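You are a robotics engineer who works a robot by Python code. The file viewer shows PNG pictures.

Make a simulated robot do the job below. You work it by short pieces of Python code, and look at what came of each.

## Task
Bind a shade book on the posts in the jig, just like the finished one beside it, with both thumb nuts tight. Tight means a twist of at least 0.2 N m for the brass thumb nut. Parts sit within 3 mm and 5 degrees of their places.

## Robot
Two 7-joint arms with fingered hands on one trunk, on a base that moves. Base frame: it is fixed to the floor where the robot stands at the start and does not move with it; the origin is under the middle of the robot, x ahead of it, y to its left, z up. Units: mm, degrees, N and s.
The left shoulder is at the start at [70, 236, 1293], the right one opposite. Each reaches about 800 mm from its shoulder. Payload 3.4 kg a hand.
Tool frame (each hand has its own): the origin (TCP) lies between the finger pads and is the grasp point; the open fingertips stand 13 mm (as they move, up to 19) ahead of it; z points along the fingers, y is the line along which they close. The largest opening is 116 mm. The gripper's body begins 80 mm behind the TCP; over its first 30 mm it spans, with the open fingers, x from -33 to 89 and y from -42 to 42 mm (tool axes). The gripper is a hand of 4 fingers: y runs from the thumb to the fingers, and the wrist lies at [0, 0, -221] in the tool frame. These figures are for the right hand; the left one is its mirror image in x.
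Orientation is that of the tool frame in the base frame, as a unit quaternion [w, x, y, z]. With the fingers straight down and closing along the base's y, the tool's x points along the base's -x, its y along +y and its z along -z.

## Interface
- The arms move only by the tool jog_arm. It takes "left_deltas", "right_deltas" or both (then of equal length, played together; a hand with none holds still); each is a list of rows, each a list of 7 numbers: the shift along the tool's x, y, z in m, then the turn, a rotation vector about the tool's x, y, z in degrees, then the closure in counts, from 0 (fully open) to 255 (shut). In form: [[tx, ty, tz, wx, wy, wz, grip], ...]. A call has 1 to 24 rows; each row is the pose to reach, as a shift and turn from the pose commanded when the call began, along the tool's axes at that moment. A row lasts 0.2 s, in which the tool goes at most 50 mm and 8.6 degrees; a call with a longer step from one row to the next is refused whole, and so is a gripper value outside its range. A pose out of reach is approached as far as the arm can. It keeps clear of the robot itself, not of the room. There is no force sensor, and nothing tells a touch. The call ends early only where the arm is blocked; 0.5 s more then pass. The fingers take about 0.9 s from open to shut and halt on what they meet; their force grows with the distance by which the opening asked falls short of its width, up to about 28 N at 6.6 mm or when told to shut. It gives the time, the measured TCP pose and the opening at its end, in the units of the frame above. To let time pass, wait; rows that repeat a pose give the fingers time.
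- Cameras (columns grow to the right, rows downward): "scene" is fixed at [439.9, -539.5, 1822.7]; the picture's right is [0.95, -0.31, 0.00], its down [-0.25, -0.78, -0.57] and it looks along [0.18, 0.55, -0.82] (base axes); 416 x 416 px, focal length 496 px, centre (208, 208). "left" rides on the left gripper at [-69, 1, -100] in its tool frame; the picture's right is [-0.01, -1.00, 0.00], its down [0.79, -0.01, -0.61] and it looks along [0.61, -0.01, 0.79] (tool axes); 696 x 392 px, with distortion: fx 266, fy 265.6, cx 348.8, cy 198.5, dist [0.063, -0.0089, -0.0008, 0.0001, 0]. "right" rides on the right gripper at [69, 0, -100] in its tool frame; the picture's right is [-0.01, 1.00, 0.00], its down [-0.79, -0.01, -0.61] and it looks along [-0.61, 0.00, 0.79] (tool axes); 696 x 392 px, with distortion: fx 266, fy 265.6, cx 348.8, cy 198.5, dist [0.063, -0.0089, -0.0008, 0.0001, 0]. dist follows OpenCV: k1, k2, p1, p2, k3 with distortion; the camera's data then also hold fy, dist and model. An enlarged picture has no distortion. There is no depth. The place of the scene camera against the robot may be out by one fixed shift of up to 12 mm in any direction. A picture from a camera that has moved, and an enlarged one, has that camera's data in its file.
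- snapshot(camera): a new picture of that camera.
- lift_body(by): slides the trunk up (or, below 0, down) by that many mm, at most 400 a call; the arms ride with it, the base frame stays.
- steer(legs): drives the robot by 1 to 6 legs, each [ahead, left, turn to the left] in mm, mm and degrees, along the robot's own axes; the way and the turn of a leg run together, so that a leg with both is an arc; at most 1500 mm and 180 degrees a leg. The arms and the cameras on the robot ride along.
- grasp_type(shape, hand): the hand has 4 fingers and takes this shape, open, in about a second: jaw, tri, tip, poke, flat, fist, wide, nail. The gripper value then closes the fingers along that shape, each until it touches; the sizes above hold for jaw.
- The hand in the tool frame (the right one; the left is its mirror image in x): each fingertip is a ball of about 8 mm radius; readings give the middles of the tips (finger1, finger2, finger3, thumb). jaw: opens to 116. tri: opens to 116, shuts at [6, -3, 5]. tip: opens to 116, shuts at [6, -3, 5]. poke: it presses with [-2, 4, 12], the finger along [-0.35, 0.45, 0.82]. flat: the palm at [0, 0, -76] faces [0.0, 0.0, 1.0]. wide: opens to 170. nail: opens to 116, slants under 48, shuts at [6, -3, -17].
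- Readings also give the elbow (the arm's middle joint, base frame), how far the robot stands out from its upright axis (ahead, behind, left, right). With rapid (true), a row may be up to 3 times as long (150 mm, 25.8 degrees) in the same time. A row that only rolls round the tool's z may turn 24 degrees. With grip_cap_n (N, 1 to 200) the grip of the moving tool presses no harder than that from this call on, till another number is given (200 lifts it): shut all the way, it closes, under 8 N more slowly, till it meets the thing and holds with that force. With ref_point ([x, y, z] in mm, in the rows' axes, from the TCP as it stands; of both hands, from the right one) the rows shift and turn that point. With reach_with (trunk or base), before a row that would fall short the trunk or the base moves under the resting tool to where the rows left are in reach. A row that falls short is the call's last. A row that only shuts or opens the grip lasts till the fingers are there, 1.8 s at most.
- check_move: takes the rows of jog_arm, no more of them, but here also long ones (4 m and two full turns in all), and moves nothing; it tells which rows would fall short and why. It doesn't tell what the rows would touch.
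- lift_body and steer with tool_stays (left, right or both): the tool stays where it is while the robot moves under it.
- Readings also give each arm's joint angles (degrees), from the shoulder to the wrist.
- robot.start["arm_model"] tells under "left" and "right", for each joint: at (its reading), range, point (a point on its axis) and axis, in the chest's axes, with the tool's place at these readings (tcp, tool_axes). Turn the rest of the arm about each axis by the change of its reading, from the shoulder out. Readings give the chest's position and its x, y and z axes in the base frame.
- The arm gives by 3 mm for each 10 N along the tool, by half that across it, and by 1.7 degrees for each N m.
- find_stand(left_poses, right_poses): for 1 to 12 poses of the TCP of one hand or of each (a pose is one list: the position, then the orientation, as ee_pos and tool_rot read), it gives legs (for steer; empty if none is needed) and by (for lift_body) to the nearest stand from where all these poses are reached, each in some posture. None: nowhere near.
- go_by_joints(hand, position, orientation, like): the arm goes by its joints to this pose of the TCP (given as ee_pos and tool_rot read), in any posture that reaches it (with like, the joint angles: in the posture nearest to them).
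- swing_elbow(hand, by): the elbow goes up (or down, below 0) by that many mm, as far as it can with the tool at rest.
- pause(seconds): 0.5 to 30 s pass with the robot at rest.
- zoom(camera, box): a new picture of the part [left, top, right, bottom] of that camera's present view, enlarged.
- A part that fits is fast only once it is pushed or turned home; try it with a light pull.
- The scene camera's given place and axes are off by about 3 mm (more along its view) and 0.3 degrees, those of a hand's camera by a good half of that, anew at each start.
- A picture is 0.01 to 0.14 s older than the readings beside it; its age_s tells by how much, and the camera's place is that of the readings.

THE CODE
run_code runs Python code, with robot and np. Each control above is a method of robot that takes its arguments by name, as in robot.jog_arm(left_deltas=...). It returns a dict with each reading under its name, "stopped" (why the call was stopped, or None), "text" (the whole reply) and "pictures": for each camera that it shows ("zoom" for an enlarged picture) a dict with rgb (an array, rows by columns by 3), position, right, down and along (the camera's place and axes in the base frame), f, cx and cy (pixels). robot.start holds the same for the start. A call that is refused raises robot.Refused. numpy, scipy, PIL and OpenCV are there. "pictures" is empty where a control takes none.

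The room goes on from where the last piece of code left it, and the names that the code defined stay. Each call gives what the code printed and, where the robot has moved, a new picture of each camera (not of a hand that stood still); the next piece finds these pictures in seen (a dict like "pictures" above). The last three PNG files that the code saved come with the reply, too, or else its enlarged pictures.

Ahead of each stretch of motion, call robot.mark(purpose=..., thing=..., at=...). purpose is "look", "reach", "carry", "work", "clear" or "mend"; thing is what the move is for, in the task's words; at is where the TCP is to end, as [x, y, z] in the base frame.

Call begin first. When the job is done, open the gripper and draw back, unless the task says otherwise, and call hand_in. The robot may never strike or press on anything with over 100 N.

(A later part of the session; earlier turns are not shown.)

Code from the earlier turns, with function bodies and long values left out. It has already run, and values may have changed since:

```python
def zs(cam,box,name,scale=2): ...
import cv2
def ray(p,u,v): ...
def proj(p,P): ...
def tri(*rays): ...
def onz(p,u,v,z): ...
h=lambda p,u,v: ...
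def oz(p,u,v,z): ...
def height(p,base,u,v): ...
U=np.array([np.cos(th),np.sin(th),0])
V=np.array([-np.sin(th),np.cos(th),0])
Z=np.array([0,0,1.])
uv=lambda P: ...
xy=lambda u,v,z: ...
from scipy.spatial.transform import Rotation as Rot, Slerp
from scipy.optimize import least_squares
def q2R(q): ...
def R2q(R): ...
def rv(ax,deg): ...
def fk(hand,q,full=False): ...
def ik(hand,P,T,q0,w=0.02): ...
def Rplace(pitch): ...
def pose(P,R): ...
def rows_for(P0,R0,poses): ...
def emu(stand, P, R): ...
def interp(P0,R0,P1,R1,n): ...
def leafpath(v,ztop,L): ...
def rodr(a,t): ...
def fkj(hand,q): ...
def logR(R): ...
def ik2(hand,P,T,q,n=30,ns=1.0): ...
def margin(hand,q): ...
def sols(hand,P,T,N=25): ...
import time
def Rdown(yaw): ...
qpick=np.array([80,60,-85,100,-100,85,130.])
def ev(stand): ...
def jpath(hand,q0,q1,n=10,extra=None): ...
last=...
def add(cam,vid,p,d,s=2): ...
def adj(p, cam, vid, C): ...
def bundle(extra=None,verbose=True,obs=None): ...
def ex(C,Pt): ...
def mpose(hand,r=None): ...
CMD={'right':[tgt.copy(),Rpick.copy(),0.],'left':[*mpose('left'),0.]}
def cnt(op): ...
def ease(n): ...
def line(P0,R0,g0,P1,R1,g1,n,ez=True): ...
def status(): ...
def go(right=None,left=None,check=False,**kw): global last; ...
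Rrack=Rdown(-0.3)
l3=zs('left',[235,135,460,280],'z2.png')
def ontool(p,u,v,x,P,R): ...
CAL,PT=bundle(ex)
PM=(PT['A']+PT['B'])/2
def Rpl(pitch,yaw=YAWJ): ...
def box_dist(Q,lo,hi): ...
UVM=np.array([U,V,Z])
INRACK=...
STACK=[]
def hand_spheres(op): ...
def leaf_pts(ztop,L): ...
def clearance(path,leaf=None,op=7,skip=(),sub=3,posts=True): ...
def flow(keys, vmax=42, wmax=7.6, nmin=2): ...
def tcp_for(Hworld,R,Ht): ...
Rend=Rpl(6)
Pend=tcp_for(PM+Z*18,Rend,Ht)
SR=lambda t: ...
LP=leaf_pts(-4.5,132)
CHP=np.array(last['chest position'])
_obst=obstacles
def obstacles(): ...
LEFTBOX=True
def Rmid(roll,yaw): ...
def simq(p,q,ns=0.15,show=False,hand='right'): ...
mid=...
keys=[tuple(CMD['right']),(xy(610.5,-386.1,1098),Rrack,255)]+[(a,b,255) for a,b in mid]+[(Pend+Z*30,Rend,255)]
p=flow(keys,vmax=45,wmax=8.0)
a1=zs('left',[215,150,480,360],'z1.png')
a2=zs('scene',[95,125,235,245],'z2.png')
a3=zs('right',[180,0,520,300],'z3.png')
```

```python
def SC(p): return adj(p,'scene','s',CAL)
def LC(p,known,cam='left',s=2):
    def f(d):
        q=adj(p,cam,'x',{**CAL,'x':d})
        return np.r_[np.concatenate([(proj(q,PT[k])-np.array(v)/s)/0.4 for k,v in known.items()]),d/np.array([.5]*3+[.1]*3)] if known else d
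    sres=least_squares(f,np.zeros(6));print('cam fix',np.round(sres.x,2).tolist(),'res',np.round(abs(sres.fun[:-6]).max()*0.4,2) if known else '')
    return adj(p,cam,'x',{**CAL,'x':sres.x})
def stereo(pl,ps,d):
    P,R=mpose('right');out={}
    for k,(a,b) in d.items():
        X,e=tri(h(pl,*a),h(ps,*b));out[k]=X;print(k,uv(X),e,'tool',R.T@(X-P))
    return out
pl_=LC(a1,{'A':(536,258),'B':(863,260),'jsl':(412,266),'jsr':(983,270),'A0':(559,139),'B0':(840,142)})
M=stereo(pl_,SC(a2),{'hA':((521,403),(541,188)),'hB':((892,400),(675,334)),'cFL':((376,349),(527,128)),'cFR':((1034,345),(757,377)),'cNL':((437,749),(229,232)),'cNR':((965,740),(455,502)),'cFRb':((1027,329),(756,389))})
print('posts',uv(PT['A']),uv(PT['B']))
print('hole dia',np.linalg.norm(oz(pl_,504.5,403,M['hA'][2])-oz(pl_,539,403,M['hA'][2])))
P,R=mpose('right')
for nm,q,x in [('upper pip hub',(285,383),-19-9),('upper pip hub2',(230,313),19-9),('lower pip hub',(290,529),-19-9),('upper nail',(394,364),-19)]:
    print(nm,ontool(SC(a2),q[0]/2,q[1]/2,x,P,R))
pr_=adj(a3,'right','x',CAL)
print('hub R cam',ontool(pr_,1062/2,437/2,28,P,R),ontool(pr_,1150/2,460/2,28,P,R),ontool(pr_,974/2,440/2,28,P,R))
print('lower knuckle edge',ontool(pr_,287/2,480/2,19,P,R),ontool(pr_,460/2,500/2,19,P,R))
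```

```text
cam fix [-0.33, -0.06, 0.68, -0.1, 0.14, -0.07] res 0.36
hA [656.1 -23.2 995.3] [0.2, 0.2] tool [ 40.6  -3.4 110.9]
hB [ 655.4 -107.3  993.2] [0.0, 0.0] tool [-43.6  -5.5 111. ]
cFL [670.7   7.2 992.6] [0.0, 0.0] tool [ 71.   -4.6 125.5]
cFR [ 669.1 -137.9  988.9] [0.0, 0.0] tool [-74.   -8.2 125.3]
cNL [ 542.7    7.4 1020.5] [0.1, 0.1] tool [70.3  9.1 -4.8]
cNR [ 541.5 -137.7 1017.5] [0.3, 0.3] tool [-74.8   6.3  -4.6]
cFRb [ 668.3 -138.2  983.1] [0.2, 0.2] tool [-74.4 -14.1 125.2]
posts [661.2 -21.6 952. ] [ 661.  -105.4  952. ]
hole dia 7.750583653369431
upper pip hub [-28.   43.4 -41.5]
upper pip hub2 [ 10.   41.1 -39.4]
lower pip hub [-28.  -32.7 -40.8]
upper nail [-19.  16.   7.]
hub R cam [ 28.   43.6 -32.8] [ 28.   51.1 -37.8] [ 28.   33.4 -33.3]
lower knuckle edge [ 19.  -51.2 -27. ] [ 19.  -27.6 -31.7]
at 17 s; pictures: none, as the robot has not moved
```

```python
def align(M,tilt_now,tilt_to,gap,th=6.0,verbose=True):
    # rigid world correction that puts the holes over the posts; returns the new commanded pose
    hA,hB=M['hA'],M['hB'];a=(hA-hB)/np.linalg.norm(hA-hB);b=PT['A']-PT['B'];b[2]=0;b/=np.linalg.norm(b)
    w=np.cross(a,b);D=Rot.from_rotvec(w).as_matrix();D=rv(b,tilt_to-tilt_now)@D
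    mid=(hA+hB)/2;t=np.radians(tilt_to)
    goal=PM+Z*(gap+th*np.cos(t))+U*(0.7*th*np.sin(t))
    Pm,_=mpose('right');Pc,Rc,g=CMD['right']
    Pn=goal+D@(Pm-mid)+(Pc-Pm)
    if verbose: print('holes off (u,v,z)',uv(mid-goal),'turn',np.round(uv(np.degrees(w)),2).tolist(),'tcp shift',uv(Pn-Pc))
    return Pn,D@Rc
def tilt(M): 
    d=(M['cNL']+M['cNR'])/2-(M['cFL']+M['cFR'])/2;return np.degrees(np.arcsin(d[2]/np.linalg.norm(d)))
print(tilt(M))
Pn,Rn=align(M,tilt(M),8.5,5)
p=line(*CMD['right'],Pn,Rn,255,4)
clearance([tuple(CMD['right'])]+p)
robot.mark(purpose='carry',thing='sky leaf',at=Pn.tolist())
go(p)
a1=zs('left',[265,170,435,290],'z1.png')
a2=zs('scene',[165,135,235,205],'z2.png')
```

```text
12.440227081257275
holes off (u,v,z) [-6.  -1.7 31.3] turn [-1.48, 0.0, 0.32] tcp shift [  5.1   1.5 -39. ]
clear [((28.3, 4.0), ('hand', 'board')), ((29.0, 4.0), ('hand', 'jig'))]
right uv [550.4 -62.6 973. ] err [-0.7 -1.1  1.2] rot err [0.06, 0.2, -0.04] open 2.6 q [3.4, 12.5, -81.1, 99.9, -83.3, -62.6, 89.7]
left uv [ 762.4  -61.7 1044.5] err [-2.6  1.3 -0.5] rot err [-0.02, -0.11, 0.02] open 115.8 q [79.2, 32.0, -78.5, 76.9, -100.4, 93.4, -27.8]
t 19.2 stopped None chest [191.6, 15.6, 1293.3]
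z1.png (390, 696, 3) {'f': 866.9, 'cx': 344.1, 'cy': 92.7}
z2.png (416, 416, 3) {'f': 2948.8, 'cx': 255.5, 'cy': 433.8}
at 19 s; pictures: scene, right, z1.png, z2.png
```

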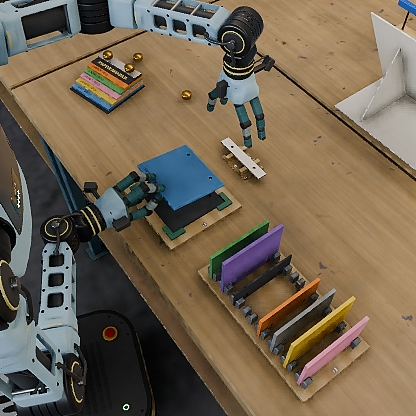

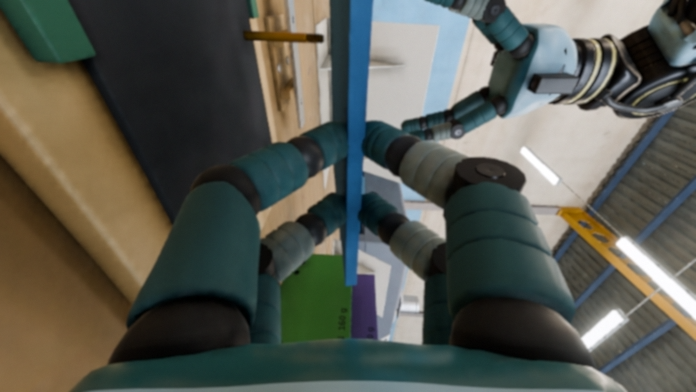

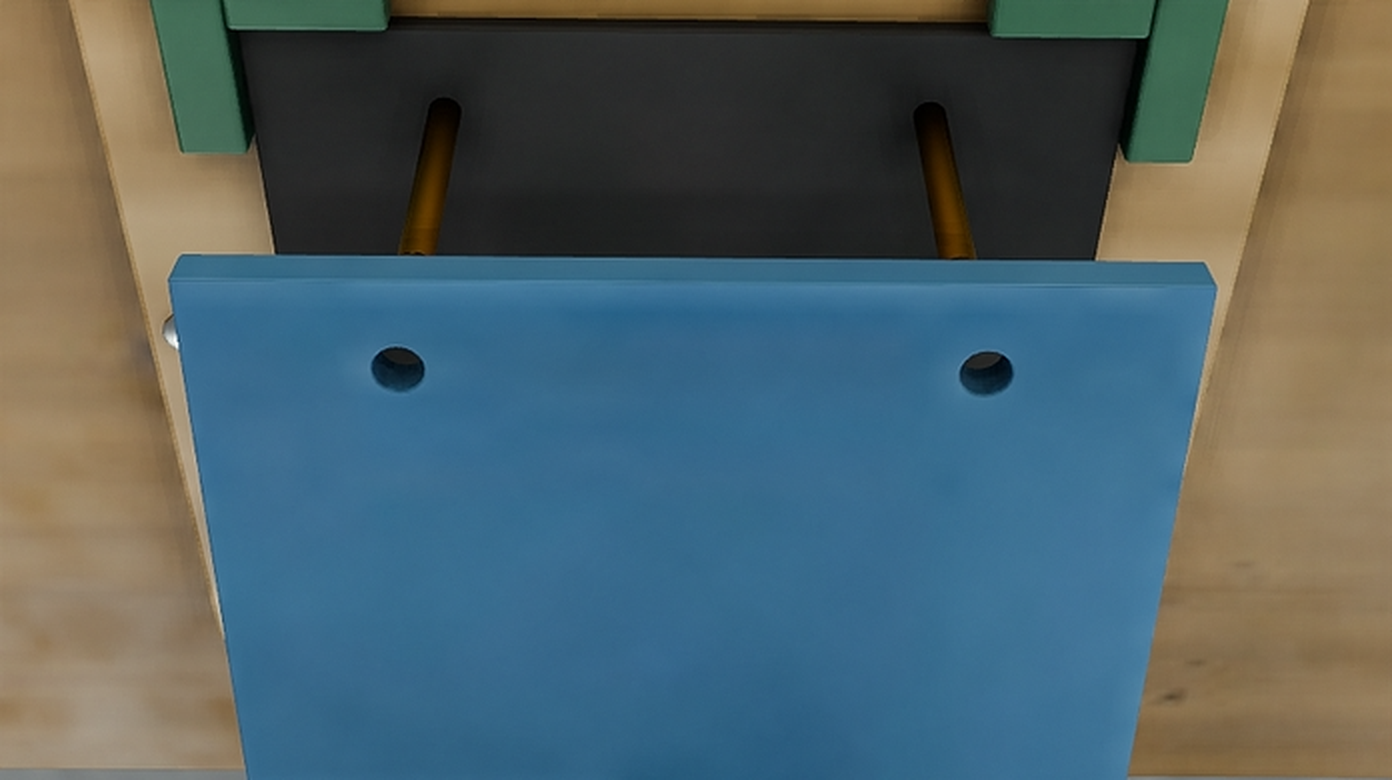

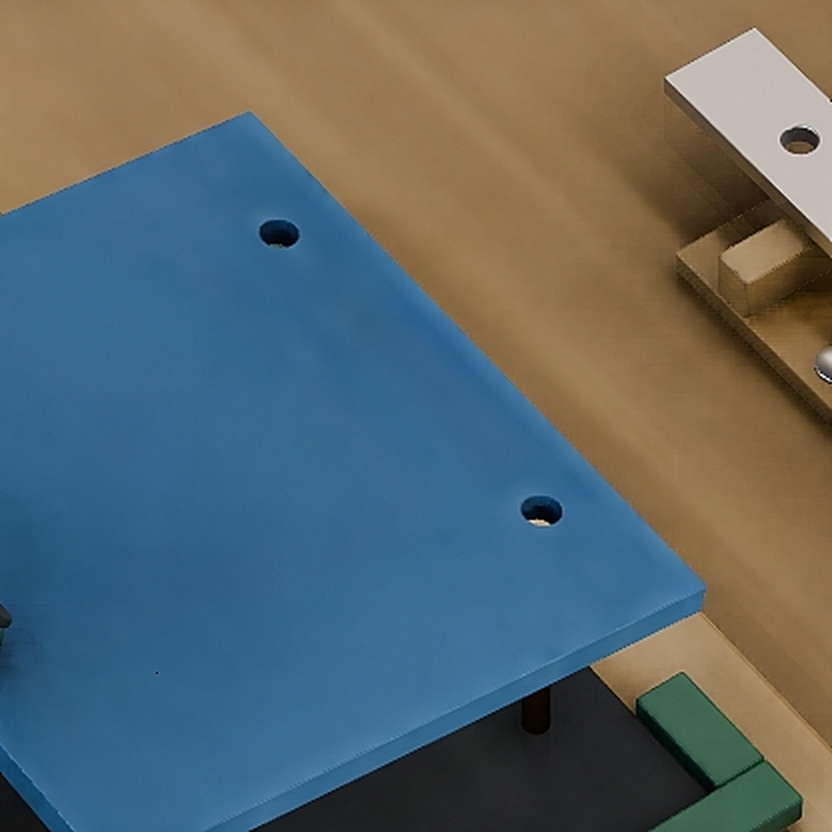

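```python
REF=adj(l3,'left','l3',CAL);BOXL=[235,135,460,280]
refpx=np.array([(161,76),(1237,87),(249,160),(447,150),(449,212),(318,211),(277,313),(333,314),(948,218),(950,157),(1146,165),(1114,321),(1060,320),(1080,219),(310,150),(1086,158)],float)/2
refz=[894.2,894.2]+[902.2]*14
REF3=np.array([onz(REF,*q,z) for q,z in zip(refpx,refz)])
def gray(p): return cv2.cvtColor(p['rgb'],cv2.COLOR_RGB2GRAY).astype(np.float32)
def leftfix():
    p=robot.zoom(camera='left',box=BOXL)['pictures']['zoom']
    g0,g1=gray(l3),gray(p);q0=adj(p,'left','x',CAL);good=[]
    for px,X in zip(refpx,REF3):
        pr=proj(q0,X);T=cv2.getRectSubPix(g0,(21,21),tuple(map(float,px)));W=cv2.getRectSubPix(g1,(37,37),tuple(map(float,pr)))
        T=cv2.resize(T,None,fx=5,fy=5,interpolation=cv2.INTER_CUBIC);W=cv2.resize(W,None,fx=5,fy=5,interpolation=cv2.INTER_CUBIC)
        r=cv2.matchTemplate(W,T,cv2.TM_CCOEFF_NORMED);_,m,_,loc=cv2.minMaxLoc(r)
        if m>0.9: good.append((X,pr+np.array(loc)/5-8))
    def f(d):
        q=adj(p,'left','x',{**CAL,'x':d})
        return np.r_[np.concatenate([(proj(q,X)-v)/0.3 for X,v in good]),d/np.array([.5]*3+[.1]*3)]
    s=least_squares(f,np.zeros(6),loss='soft_l1');print('left fix',len(good),np.round(s.x,2).tolist(),'rms px',np.round(np.sqrt((s.fun[:-6]**2).mean())*0.3,2))
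    return s.x
def LF(p,d): return adj(p,'left','x',{**CAL,'x':d})
dL=leftfix()
M=stereo(LF(a1,dL),SC(a2),{'hA':((398,368.5),(279,234)),'hB':((986,373),(541.5,511.5)),'cFL':((169,279),(250,112)),'cFR':((1217,287),(705,588))})
Pn,Rn=align(M,8.5,8.5,0)
```

```text
left fix 16 [-0.23, -0.12, 1.23, -0.04, 0.09, -0.02] rms px 0.16
hA [662.  -22.3 963.9] [0.1, 0.1] tool [ 40.6  -3.7 111.8]
hB [ 661.7 -106.1  963.8] [0.1, 0.1] tool [-43.2  -5.9 111.7]
cFL [676.6   8.3 961.7] [0.1, 0.1] tool [ 71.2  -4.5 126.4]
cFR [ 676.2 -136.8  961.5] [0.2, 0.2] tool [-73.8  -8.3 126.2]
holes off (u,v,z) [ 0.1 -0.7  5.9] turn [-0.05, 0.0, -0.04] tcp shift [-0.1  0.8 -5.9]
at 19 s; pictures: 070_zoom.png
```

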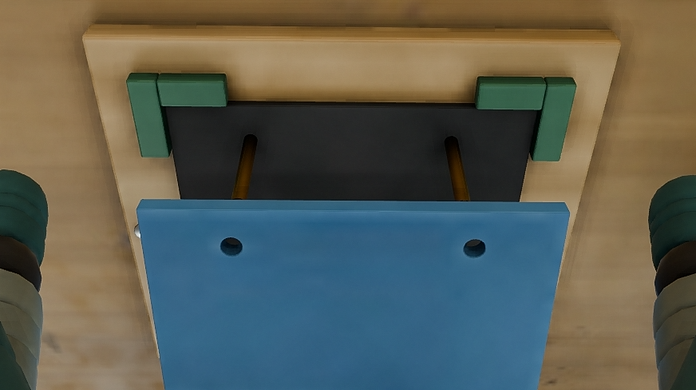

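```python
Pc,Rc,g=CMD['right']
p=[(Pc+V*0.4-Z*d,Rc,255) for d in (3,7,12,17,21)]
clearance([tuple(CMD['right'])]+p)
robot.mark(purpose='carry',thing='sky leaf',at=p[-1][0].tolist())
go(p)
a1=zs('left',[265,160,435,280],'z1.png')
a2=zs('scene',[115,130,235,250],'z2.png')
```

```text
clear [((8.0, 5.0), ('hand', 'jig')), ((11.3, 5.0), ('hand', 'board')), ((19.8, 5.0), ('hand', 'table'))]
right uv [550.7 -62.  951.5] err [-0.4 -0.8  0.7] rot err [-0.0, 0.15, -0.2] open 2.6 q [3.8, 11.7, -81.5, 94.9, -85.3, -62.6, 94.3]
left uv [ 762.2  -61.7 1044.6] err [-2.8  1.3 -0.4] rot err [-0.02, -0.11, 0.02] open 115.8 q [79.2, 31.9, -78.5, 76.9, -100.4, 93.4, -27.8]
t 20.7 stopped None chest [191.2, 15.5, 1293.3]
z1.png (390, 696, 3) {'f': 865.8, 'cx': 344.1, 'cy': 125.1}
z2.png (416, 416, 3) {'f': 1720.1, 'cx': 322.4, 'cy': 270.4}
at 21 s; pictures: scene, right, z1.png, z2.png
```

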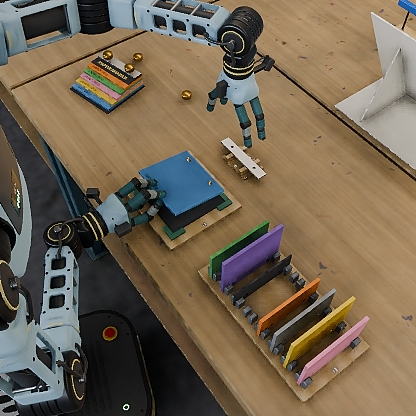

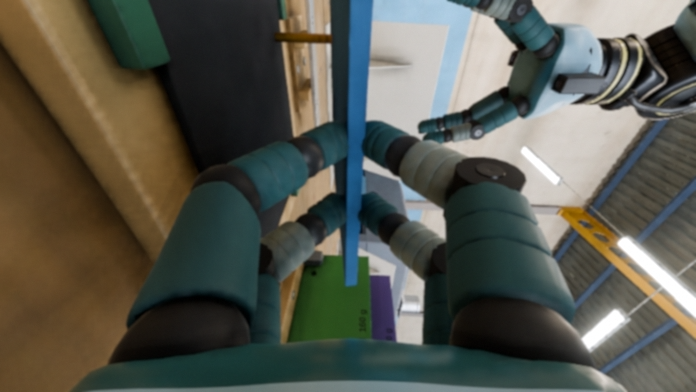

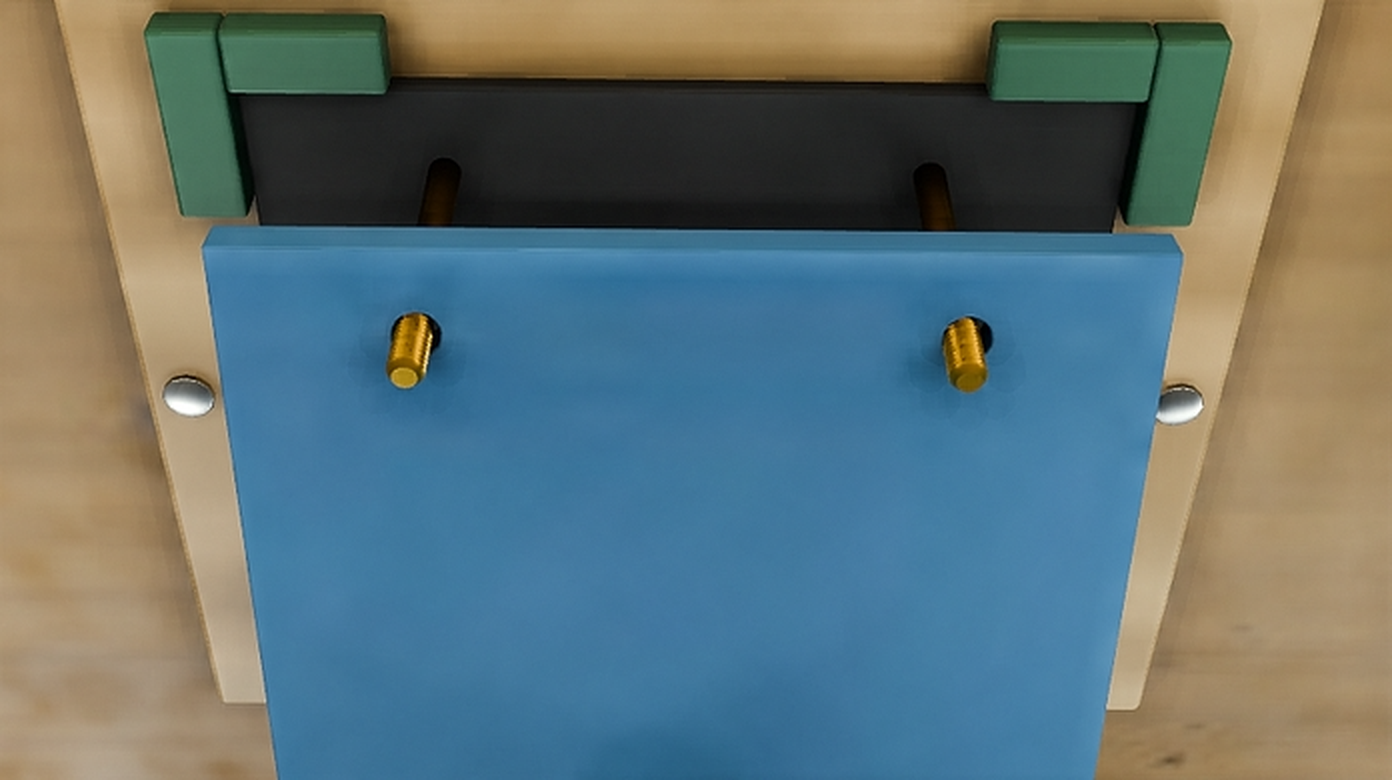

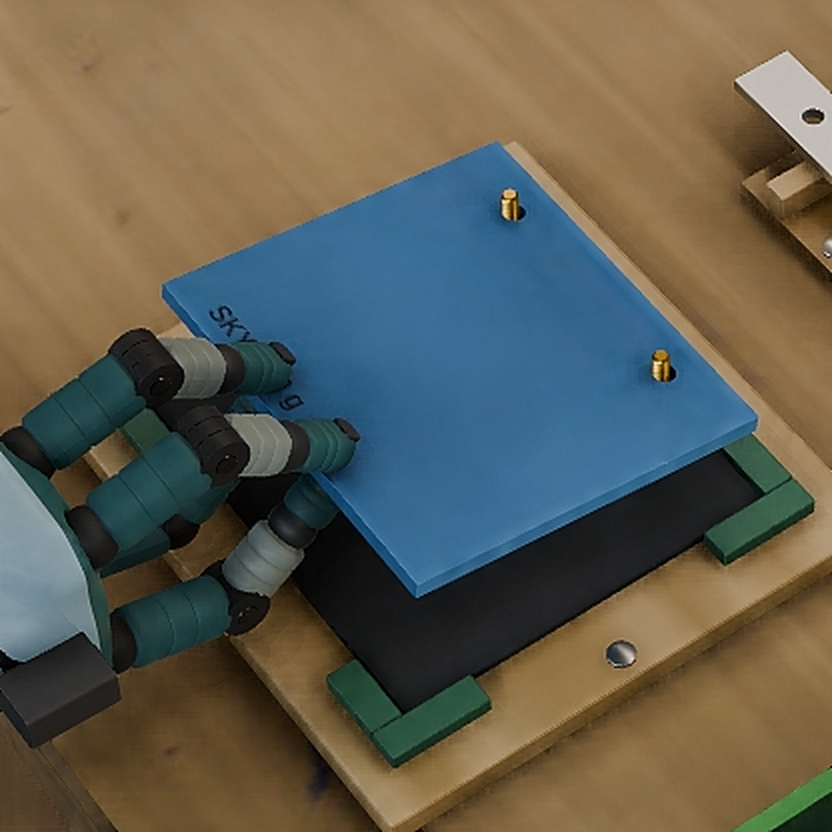

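```python
print([uv(x) for x in REF3[[4,5,8,13]]])
def pitch_of(R): return np.degrees(np.arcsin(-R[2,2]))
def lay_down(ub,z_end,pitch_end,op=14,back=25,n=5,zback=0,ub_end=None):
    Pc,Rc,g=CMD['right'];b=np.array([0,-(op/2+8),4.]);B0=uv(Pc+Rc@b);p0=pitch_of(Rc);Re=Rpl(pitch_end)
    s=Slerp([0,1],Rot.from_matrix([Rc,Re]));rows=[(Pc+Z*2,Rc,cnt(op))];B0[2]+=2
    ue=B0[0] if ub is None else ub
    for t in ease(n):
        R=s(min(t,1)).as_matrix();B=xy(B0[0]+(ue-B0[0])*t,B0[1],B0[2]+(z_end-B0[2])*t**1.3);rows.append((B-R@b,R,cnt(op)))
    for t in (0.2,0.45,0.72,1.0):
        B=xy(ue-back*t,B0[1],z_end+zback*t);rows.append((B-Re@b,Re,cnt(op)))
    print('ball from',B0)
    return rows
p=lay_down(None,909.5,31)
clearance([tuple(CMD['right'])]+p,op=14)
go(p,check=True);simq(p,last['right_joint angles']);
```

```text
[array([680. , -14.2, 902.2]), array([680. ,  11.8, 902.2]), array([ 679.5, -113.5,  902.2]), array([ 679.5, -139.9,  902.2])]
ball from [554.5 -61.5 937.7]
clear [((-0.1, 6.0), ('hand', 'board')), ((0.9, 6.0), ('hand', 'jig')), ((12.6, 6.0), ('hand', 'table'))]
every row is in reach
rows 10 err 0.0 margin 30 maxstep 10 end [ -2.8   9.6 -72.6 108.7 -49.9 -65.7  62.2]
at 21 s; pictures: scene
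```

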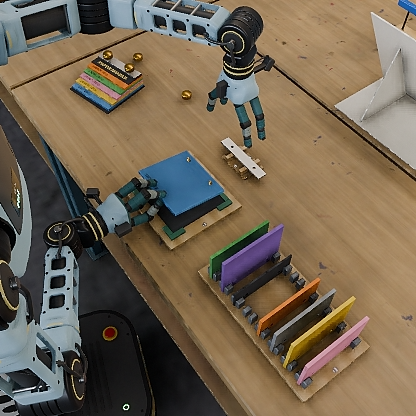

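```python
p=lay_down(None,912.5,33)
clearance([tuple(CMD['right'])]+p,op=14)
robot.mark(purpose='carry',thing='sky leaf',at=p[5][0].tolist())
go(p[:6]);print(last['right_fingertips']);prest=p[6:]
a1=zs('left',[235,135,460,280],'z1.png')
a2=zs('scene',[115,130,235,250],'z2.png')
```

```text
ball from [554.5 -61.5 937.7]
clear [((3.6, 6.3), ('hand', 'board')), ((5.4, 6.0), ('hand', 'jig')), ((17.2, 10.0), ('hand', 'table'))]
right uv [558.9 -60.3 929. ] err [-0.4  1.3  1.7] rot err [0.13, -0.15, -0.07] open 13.5 q [0.4, 6.7, -70.5, 107.2, -44.1, -66.6, 58.5]
left uv [ 762.4  -61.6 1044.6] err [-2.6  1.4 -0.4] rot err [-0.02, -0.11, 0.02] open 115.8 q [79.2, 32.0, -78.5, 77.0, -100.4, 93.4, -27.8]
t 22.5 stopped None chest [191.6, 15.7, 1293.2]
[[18.8, 14.3, 3.1], [-18.6, 13.3, 3.9], [-18.9, -13.1, 4.2], [18.5, -12.0, 3.3]]
z1.png (390, 696, 3) {'f': 716.9, 'cx': 351.3, 'cy': 170.5}
z2.png (416, 416, 3) {'f': 1720.1, 'cx': 322.4, 'cy': 270.4}
at 22 s; pictures: scene, right, z1.png, z2.png
```

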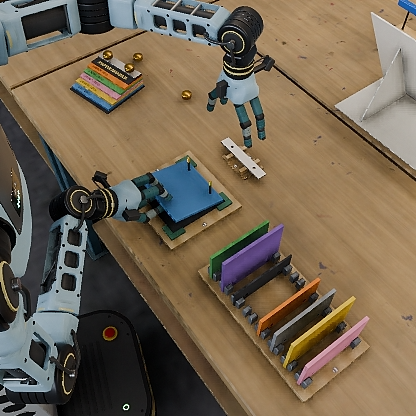

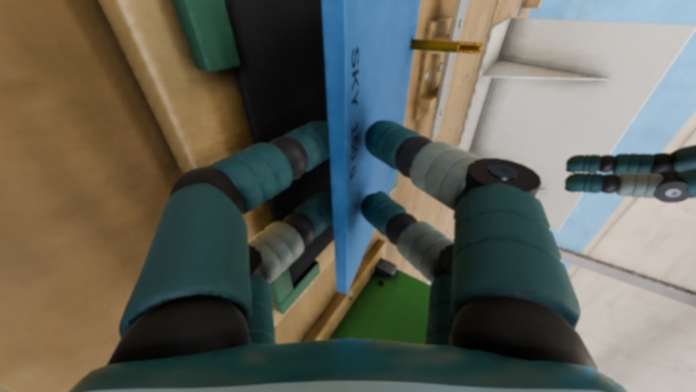

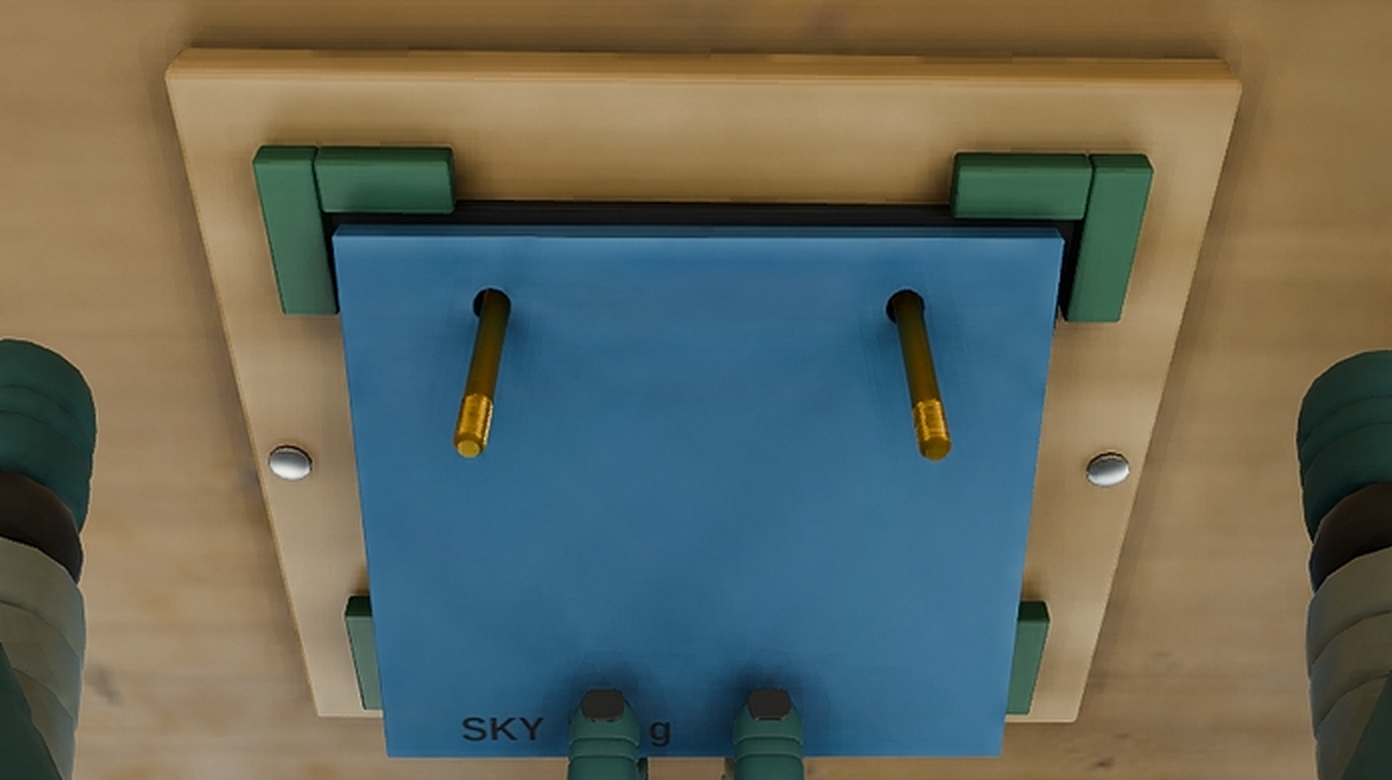

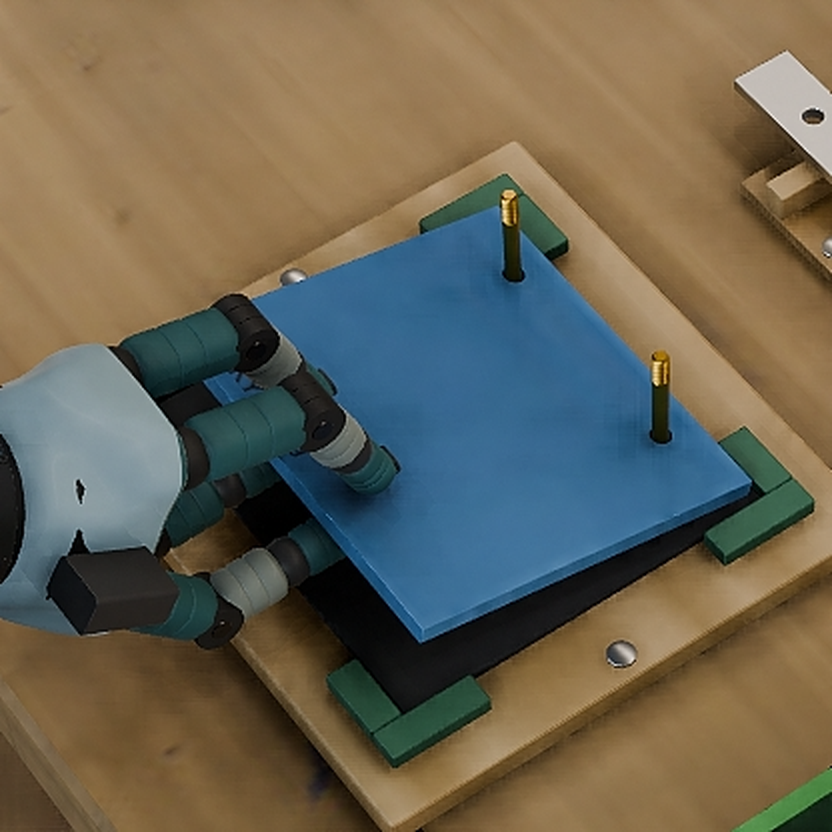

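```python
robot.mark(purpose='clear',thing='sky leaf',at=prest[-1][0].tolist())
go(prest)
STACK.append((131,899,905))
def obstacles():
    ob=_obst()
    for i,(L,z0,z1) in enumerate(STACK): ob['st%d'%i]=((676.5-L,-137,z0),(676.5,10,z1))
    ob['board']=((537,-139,880),(680,12,899))
    if LEFTBOX: ob['lefthand']=((728,-140,1028),(860,14,1400))
    return ob
def to_rack(name,Rg=None,Pg=None,op=20,above=34,ztrans=1075):
    v,zt,t=INRACK[name];Rg=Rrack if Rg is None else Rg
    Pg=xy(610.3,v,zt-4.5) if Pg is None else Pg
    Pc,Rc,g=CMD['right'];u0=uv(Pc)[0]
    keys=[(Pc,Rc,g),(xy(u0+4,-72,max(Pc[2]+45,985)),Rmid(72,62),cnt(op)),(xy(max(576,u0),-135,1035),Rmid(66,24),cnt(op)),
          (xy(604,-135+(v+135)*0.5,ztrans),Rmid(38,4),cnt(op)),(Pg+Z*above+V*2,Rg,cnt(op)),(Pg,Rg,cnt(op))]
    return keys
p=flow(to_rack('lemon'),vmax=47,wmax=8.2)
clearance([tuple(CMD['right'])]+p,op=20)
go(p[:24],check=True);simq(p,last['right_joint angles'],show=True);
```

```text
right uv [534.1 -61.7 926.7] err [-0.2 -0.1 -0.6] rot err [0.08, 0.0, 0.08] open 15.0 q [-2.4, 9.1, -72.2, 110.4, -46.9, -67.6, 59.4]
left uv [ 762.4  -61.6 1044.5] err [-2.6  1.4 -0.5] rot err [-0.02, -0.11, 0.02] open 115.8 q [79.2, 31.9, -78.5, 76.9, -100.4, 93.4, -27.8]
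t 23.8 stopped None chest [191.4, 15.7, 1293.2]
clear [((6.3, 19.7), ('hand', 'lemon')), ((7.9, 0.3), ('hand', 'board')), ((8.4, 0.3), ('hand', 'jig')), ((10.0, 20.0), ('hand', 'rose')), ((10.6, 0.3), ('hand', 'st0')), ((17.5, 0.3), ('hand', 'table')), ((20.6, 20.0), ('hand', 'slate'))]
every row is in reach
[534.4 -61.8 935.3] [ -1.6  12.2 -72.8 112.2 -46.7 -63.9  59.9] 0.0 [ 169.  -322.5 1021.8]
[535.  -63.2 949.8] [  0.4  18.3 -73.4 116.2 -45.6 -56.4  60.3] 0.0 [ 168.7 -352.4 1026.7]
[536.  -66.  964.4] [  3.2  24.3 -73.5 119.7 -43.2 -48.4  60.4] 0.0 [ 171.8 -382.9 1035.3]
[537.5 -69.9 978.8] [  7.6  30.2 -73.6 122.8 -37.7 -40.8  58.4] 0.0 [ 180.7 -413.6 1048.2]
[540.2 -75.3 992. ] [ 15.   35.8 -75.  125.5 -27.3 -35.1  53.4] 0.0 [ 199.5 -444.9 1067.2]
[ 546.5  -83.8 1002.7] [ 26.2  41.3 -78.4 126.4 -12.9 -28.6  48.2] 0.0 [ 226.1 -476.6 1096.7]
[ 554.8  -95.1 1012.3] [ 41.4  45.8 -85.6 125.2   3.6 -20.2  42.7] 0.0 [ 256.2 -504.2 1138.4]
[ 564.1 -109.7 1021.7] [  62.9   47.6 -100.3  121.6   21.6   -8.9   36.8] 0.0 [ 290.6 -523.1 1197.2]
[ 573.9 -129.5 1032.3] [  89.3   43.2 -123.   116.1   33.3    7.4   37.7] 0.0 [ 328.4 -521.5 1277.1]
[ 583.1 -162.3 1045.5] [ 107.6   36.  -139.6  110.    31.3   23.5   47.3] 0.0 [ 347.5 -502.6 1344.7]
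[ 590.7 -203.2 1057.2] [ 117.    32.1 -147.   104.3   22.2   34.5   58.1] 4.9 [ 348.8 -488.5 1382.9]
[ 596.9 -246.1 1066.8] [ 120.6   32.3 -147.    98.5    8.1   42.9   69.4] 17.4 [ 342.3 -487.4 1396.9]
[ 601.9 -290.1 1073.4] [ 122.    33.4 -147.    92.7   -4.6   50.5   77.3] 8.5 [ 336.4 -490.2 1400.8]
[ 604.9 -334.4 1074.8] [ 122.9   34.3 -147.    88.4  -15.1   55.8   82.1] 2.6 [ 331.7 -492.8 1402.8]
[ 606.6 -374.  1072.7] [ 123.6   34.7 -147.    85.7  -24.4   58.9   85.7] 0.3 [ 329.2 -493.7 1404.7]
[ 607.9 -411.3 1069. ] [ 123.8   34.9 -146.8   83.6  -33.3   60.9   88.7] 0.0 [ 328.5 -493.9 1405.2]
[ 609.  -447.7 1063.1] [ 123.3   34.9 -146.6   82.   -42.2   62.1   91.4] 0.0 [ 329.3 -494.2 1403.7]
[ 610.  -484.3 1051.8] [ 121.8   34.8 -146.5   80.5  -51.4   62.3   94.1] 0.0 [ 332.  -495.  1398.2]
[ 610.3 -499.6 1021.6] [ 117.1   35.2 -145.5   78.7  -56.4   60.1   95.1] 0.0 [ 338.3 -498.4 1380.4]
[ 610.3 -500.  1005.3] [ 113.8   36.  -143.3   77.9  -58.9   59.5   95.8] 0.0 [ 340.3 -501.6 1368. ]
rows 20 err 17.4 margin 0 maxstep 26 end [ 113.8   36.  -143.3   77.9  -58.9   59.5   95.8]
at 24 s; pictures: scene, right
```

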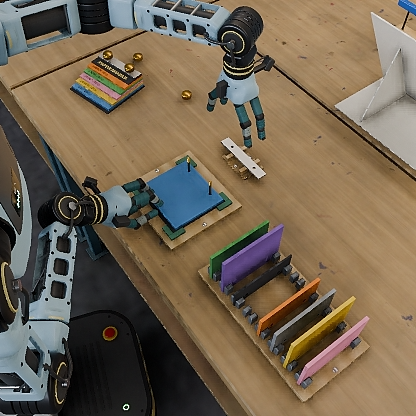

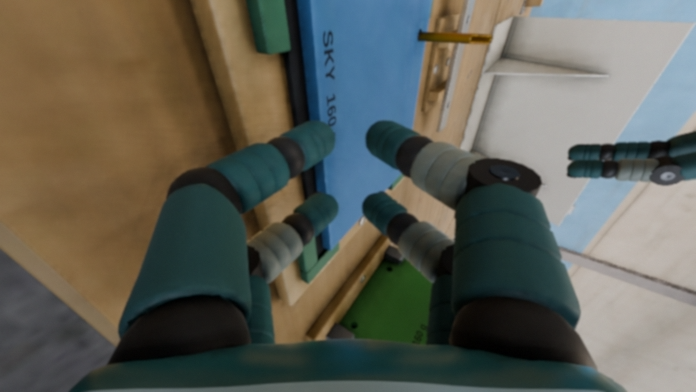

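```python
def simq2(p,q,ns=0.15,hand='right'):
    q=np.array(q,float);out=[q];em=0
    for P,R,g in p:
        q,e,ps=ik2(hand,P-CHP,R,q,n=5,ns=ns*1.5);out.append(q);em=max(em,e)
    return np.array(out),em
def minclear(path,leaf,op,skip=(),rng_=None):
    ob=obstacles();ob['postA']=((658,-25,899),(664,-18.5,952));ob['postB']=((658,-108.5,899),(664,-102,952))
    c,r=hand_spheres(op)
    if leaf is not None: c=np.vstack([c,leaf]);r=np.r_[r,np.zeros(len(leaf))]
    Q=np.array([(P+c@R.T)@UVM.T for P,R,g in path])
    return np.min([(box_dist(Q,lo,hi)-r).min(axis=1) for k,(lo,hi) in ob.items() if k not in skip],axis=0)
def optimise(head,mids,tail,g,leaf,op,qgoal,need=15,skip=(),iters=14,pop=24,seed=0,ends=(2,2),q0=None):
    rg_=np.random.default_rng(seed);x=np.array(mids,float);sig=np.tile([12,20,15,7,7.],(len(mids),1));q0=last['right_joint angles'] if q0 is None else q0
    def build(x): return flow(head+[(xy(*m[:3]),Rmid(m[3],m[4]),g) for m in x]+tail,vmax=46,wmax=8.1)
    def cost(x):
        p=build(x);Q,em=simq2(p,q0)
        d=np.diff(Q,axis=0);cl=minclear(p[ends[0]:len(p)-ends[1]],leaf,op,skip)
        L=np.linalg.norm(np.diff([head[0][0]]+[a[0] for a in p],axis=0),axis=1).sum()
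        acc=np.linalg.norm(np.diff([a[0] for a in p],2,axis=0),axis=1)
        return (d**2).sum()/100+len(p)*1.5+L/25+em*2+max(0,22-min(margin('right',q) for q in Q))*2+np.maximum(need-cl,0).sum()*2+((Q[-1]-qgoal)**2).sum()/100+(acc**2).sum()/150+max(0,len(p)-23)*20
    best=(cost(x),x)
    for it in range(iters):
        X=[x+sig*rg_.standard_normal(x.shape) for _ in range(pop)];c=np.array([cost(a) for a in X]);o=np.argsort(c)[:6]
        E=np.array([X[i] for i in o]);sig=0.6*sig+0.4*np.sqrt(((E-x)**2).mean(0));x=E.mean(0)
        if c[o[0]]<best[0]: best=(c[o[0]],X[o[0]])
    cm=cost(x)
    if cm<best[0]: best=(cm,x)
    print('cost',round(best[0],1),np.round(best[1]).tolist());return build(best[1]),best[1]
t0=time.time()
k=to_rack('lemon');qg=ik2('right',k[-1][0]-CHP,Rrack,qpick,n=40)[0];print(qg)
p,xr=optimise([k[0]],[(540,-60,975,68,62),(575,-110,1020,62,25),(604,-300,1070,34,5)],k[-2:],cnt(20),None,20,qg,ends=(2,2))
print(time.time()-t0)
clearance([tuple(CMD['right'])]+p,op=20)
go(p[:24],check=True);simq(p,last['right_joint angles'],show=True);
```

```text
[ 83.7  48.3 -92.9  77.9 -92.5  81.7 101.8]
cost 95.5 [[550.0, -122.0, 979.0, 77.0, 63.0], [542.0, -143.0, 1024.0, 82.0, 28.0], [595.0, -310.0, 1071.0, 42.0, 2.0]]
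23.92981195449829
clear [((6.3, 22.7), ('hand', 'lemon')), ((6.9, 0.3), ('hand', 'board')), ((7.8, 0.3), ('hand', 'jig')), ((8.7, 1.0), ('hand', 'st0')), ((10.0, 23.0), ('hand', 'rose')), ((16.8, 0.3), ('hand', 'table')), ((19.7, 10.7), ('hand', 'plum')), ((20.6, 23.0), ('hand', 'slate'))]
every row is in reach
[537.5 -70.7 933.6] [ -1.4  13.2 -72.1 112.4 -46.7 -63.4  60.4] 0.0 [ 168.5 -327.5 1022.4]
[542.6 -86.9 945.1] [  0.6  21.  -71.6 116.4 -46.6 -54.9  62.6] 0.0 [ 166.3 -365.2 1030. ]
[ 546.8 -101.8  956.9] [  2.8  28.4 -70.7 119.3 -46.8 -45.5  65.8] 0.0 [ 165.  -400.4 1042.4]
[ 549.6 -114.5  968.7] [  5.   35.1 -69.2 121.1 -47.5 -35.5  69.5] 0.0 [ 164.5 -430.9 1057.8]
[ 550.4 -123.4  980.5] [  7.5  40.8 -67.7 122.1 -47.5 -25.3  72.5] 0.0 [ 165.7 -455.7 1074. ]
[ 549.  -128.3  991. ] [ 10.6  45.3 -66.4 122.2 -46.2 -15.   74.7] 0.0 [ 169.6 -475.2 1089.7]
[ 546.7 -131.5 1000.3] [ 14.1  48.6 -65.4 121.4 -44.2  -4.5  76.4] 0.0 [ 175.8 -489.8 1103.5]
[ 544.1 -134.5 1009.4] [ 18.5  50.8 -65.2 119.5 -42.    5.9  78.1] 0.0 [ 184.9 -500.9 1115.8]
[ 542.  -139.1 1019.1] [ 23.7  52.1 -65.7 116.9 -40.2  16.5  80.1] 0.0 [ 196.8 -509.5 1127.3]
[ 543.1 -150.8 1030.8] [ 31.2  53.4 -67.4 113.7 -39.5  26.8  83.6] 0.0 [ 212.8 -519.  1143.3]
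[ 550.8 -172.6 1041.7] [ 41.3  54.9 -70.7 110.6 -42.   35.8  90.4] 0.0 [ 231.1 -529.6 1166.7]
[ 560.5 -197.6 1050.9] [ 50.1  55.1 -72.8 106.8 -45.4  44.8  96.5] 0.0 [ 247.1 -535.5 1187.1]
[ 570.6 -224.2 1058.7] [ 57.6  54.3 -74.3 102.4 -48.9  53.7 100.9] 0.0 [ 262.1 -537.8 1204.3]
[ 580.3 -252.3 1065. ] [ 63.9  52.9 -75.5  97.7 -52.4  62.2 103.7] 0.0 [ 276.4 -537.6 1219.6]
[ 589.1 -282.1 1069.6] [ 69.5  51.4 -76.8  93.1 -56.3  69.7 105.2] 0.0 [ 288.8 -536.3 1234. ]
[ 595.4 -314.7 1071.2] [ 74.1  50.6 -78.4  89.7 -60.8  75.5 106. ] 0.0 [ 296.  -535.8 1247.4]
[ 599.2 -348.4 1070.3] [ 77.8  50.5 -80.3  87.5 -65.9  79.6 106.3] 0.0 [ 299.  -536.3 1258.9]
[ 602.2 -382.1 1068.1] [ 81.   50.3 -82.3  85.6 -71.3  82.9 106.1] 0.0 [ 301.5 -536.3 1268.5]
[ 605.  -415.9 1064.8] [ 83.7  50.  -84.6  83.9 -77.   85.4 105.4] 0.0 [ 303.8 -535.9 1276.3]
[ 607.4 -450.1 1059.6] [ 85.7  49.6 -87.1  82.3 -83.   86.9 104.5] 0.0 [ 305.9 -535.1 1282.1]
[ 609.7 -485.7 1049.6] [ 86.9  49.2 -89.9  80.5 -89.4  87.  103.2] 0.0 [ 307.8 -534.2 1284.6]
[ 610.3 -499.6 1020.7] [ 84.7  48.7 -91.8  78.7 -92.2  83.8 102. ] 0.0 [ 309.3 -532.9 1275.9]
[ 610.3 -500.  1005.3] [ 83.3  48.3 -92.4  77.9 -92.8  82.  101.8] 0.0 [ 310.4 -531.8 1270.5]
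rows 23 err 0.0 margin 22 maxstep 11 end [ 83.3  48.3 -92.4  77.9 -92.8  82.  101.8]
at 24 s; pictures: scene
```

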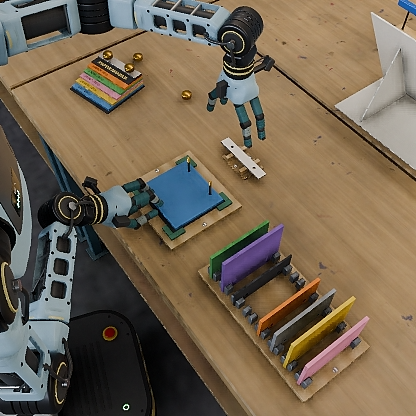

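```python
_ob2=obstacles
def obstacles():
    ob=_ob2();ob['blkR']=((526,-150,890),(562,-113,902.5));ob['blkL']=((526,-15,890),(562,22,902.5));return ob
xr=np.array([[547,-112,979,77,63],[545,-145,1024,81,28],[595,-310,1071,42,2.]])
keys=[tuple(CMD['right'])]+[(xy(*m[:3]),Rmid(m[3],m[4]),cnt(20)) for m in xr]+[(xy(610,-488,1052),Rmid(3,0),cnt(20)),(xy(610.3,-500,1032),Rrack,cnt(20))]
p=flow(keys,vmax=46,wmax=8.1)
clearance([tuple(CMD['right'])]+p,op=20);simq(p,last['right_joint angles'])
if len(p)<=24 and go(p,check=True):
    robot.mark(purpose='reach',thing='lemon leaf',at=xy(610.3,-500,1005.5).tolist())
    go(p)
    f1=zs('right',[220,60,480,280],'z1.png')
    a1=zs('left',[235,135,460,280],'z2.png')
```

```text
clear [((7.1, 0.3), ('hand', 'board')), ((7.8, 0.3), ('hand', 'jig')), ((9.4, 1.0), ('hand', 'st0')), ((15.2, 22.0), ('hand', 'lemon')), ((15.4, 2.0), ('hand', 'blkR')), ((16.9, 0.3), ('hand', 'table')), ((18.4, 10.3), ('hand', 'plum')), ((23.4, 0.3), ('hand', 'blkL')), ((29.7, 22.0), ('hand', 'rose'))]
rows 22 err 0.0 margin 21 maxstep 11 end [ 89.1  48.8 -96.3  79.  -89.2  83.2 102.1]
every row is in reach
right uv [ 609.8 -499.7 1032.4] err [-0.5  0.3  0.4] rot err [0.04, 0.23, -0.04] open 19.0 q [87.9, 49.4, -93.4, 80.2, -90.6, 84.8, 102.7]
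left uv [ 764.   -62.6 1043.9] err [-1.   0.4 -1.1] rot err [0.09, -0.13, 0.02] open 115.8 q [79.3, 32.2, -78.5, 77.4, -100.4, 93.5, -27.5]
t 29.5 stopped None chest [193.1, 14.1, 1293.3]
z1.png (390, 696, 3) {'f': 476.2, 'cx': 345.8, 'cy': 244.1}
z2.png (390, 696, 3) {'f': 716.9, 'cx': 351.3, 'cy': 170.5}
at 30 s; pictures: scene, right, z1.png, z2.png
```

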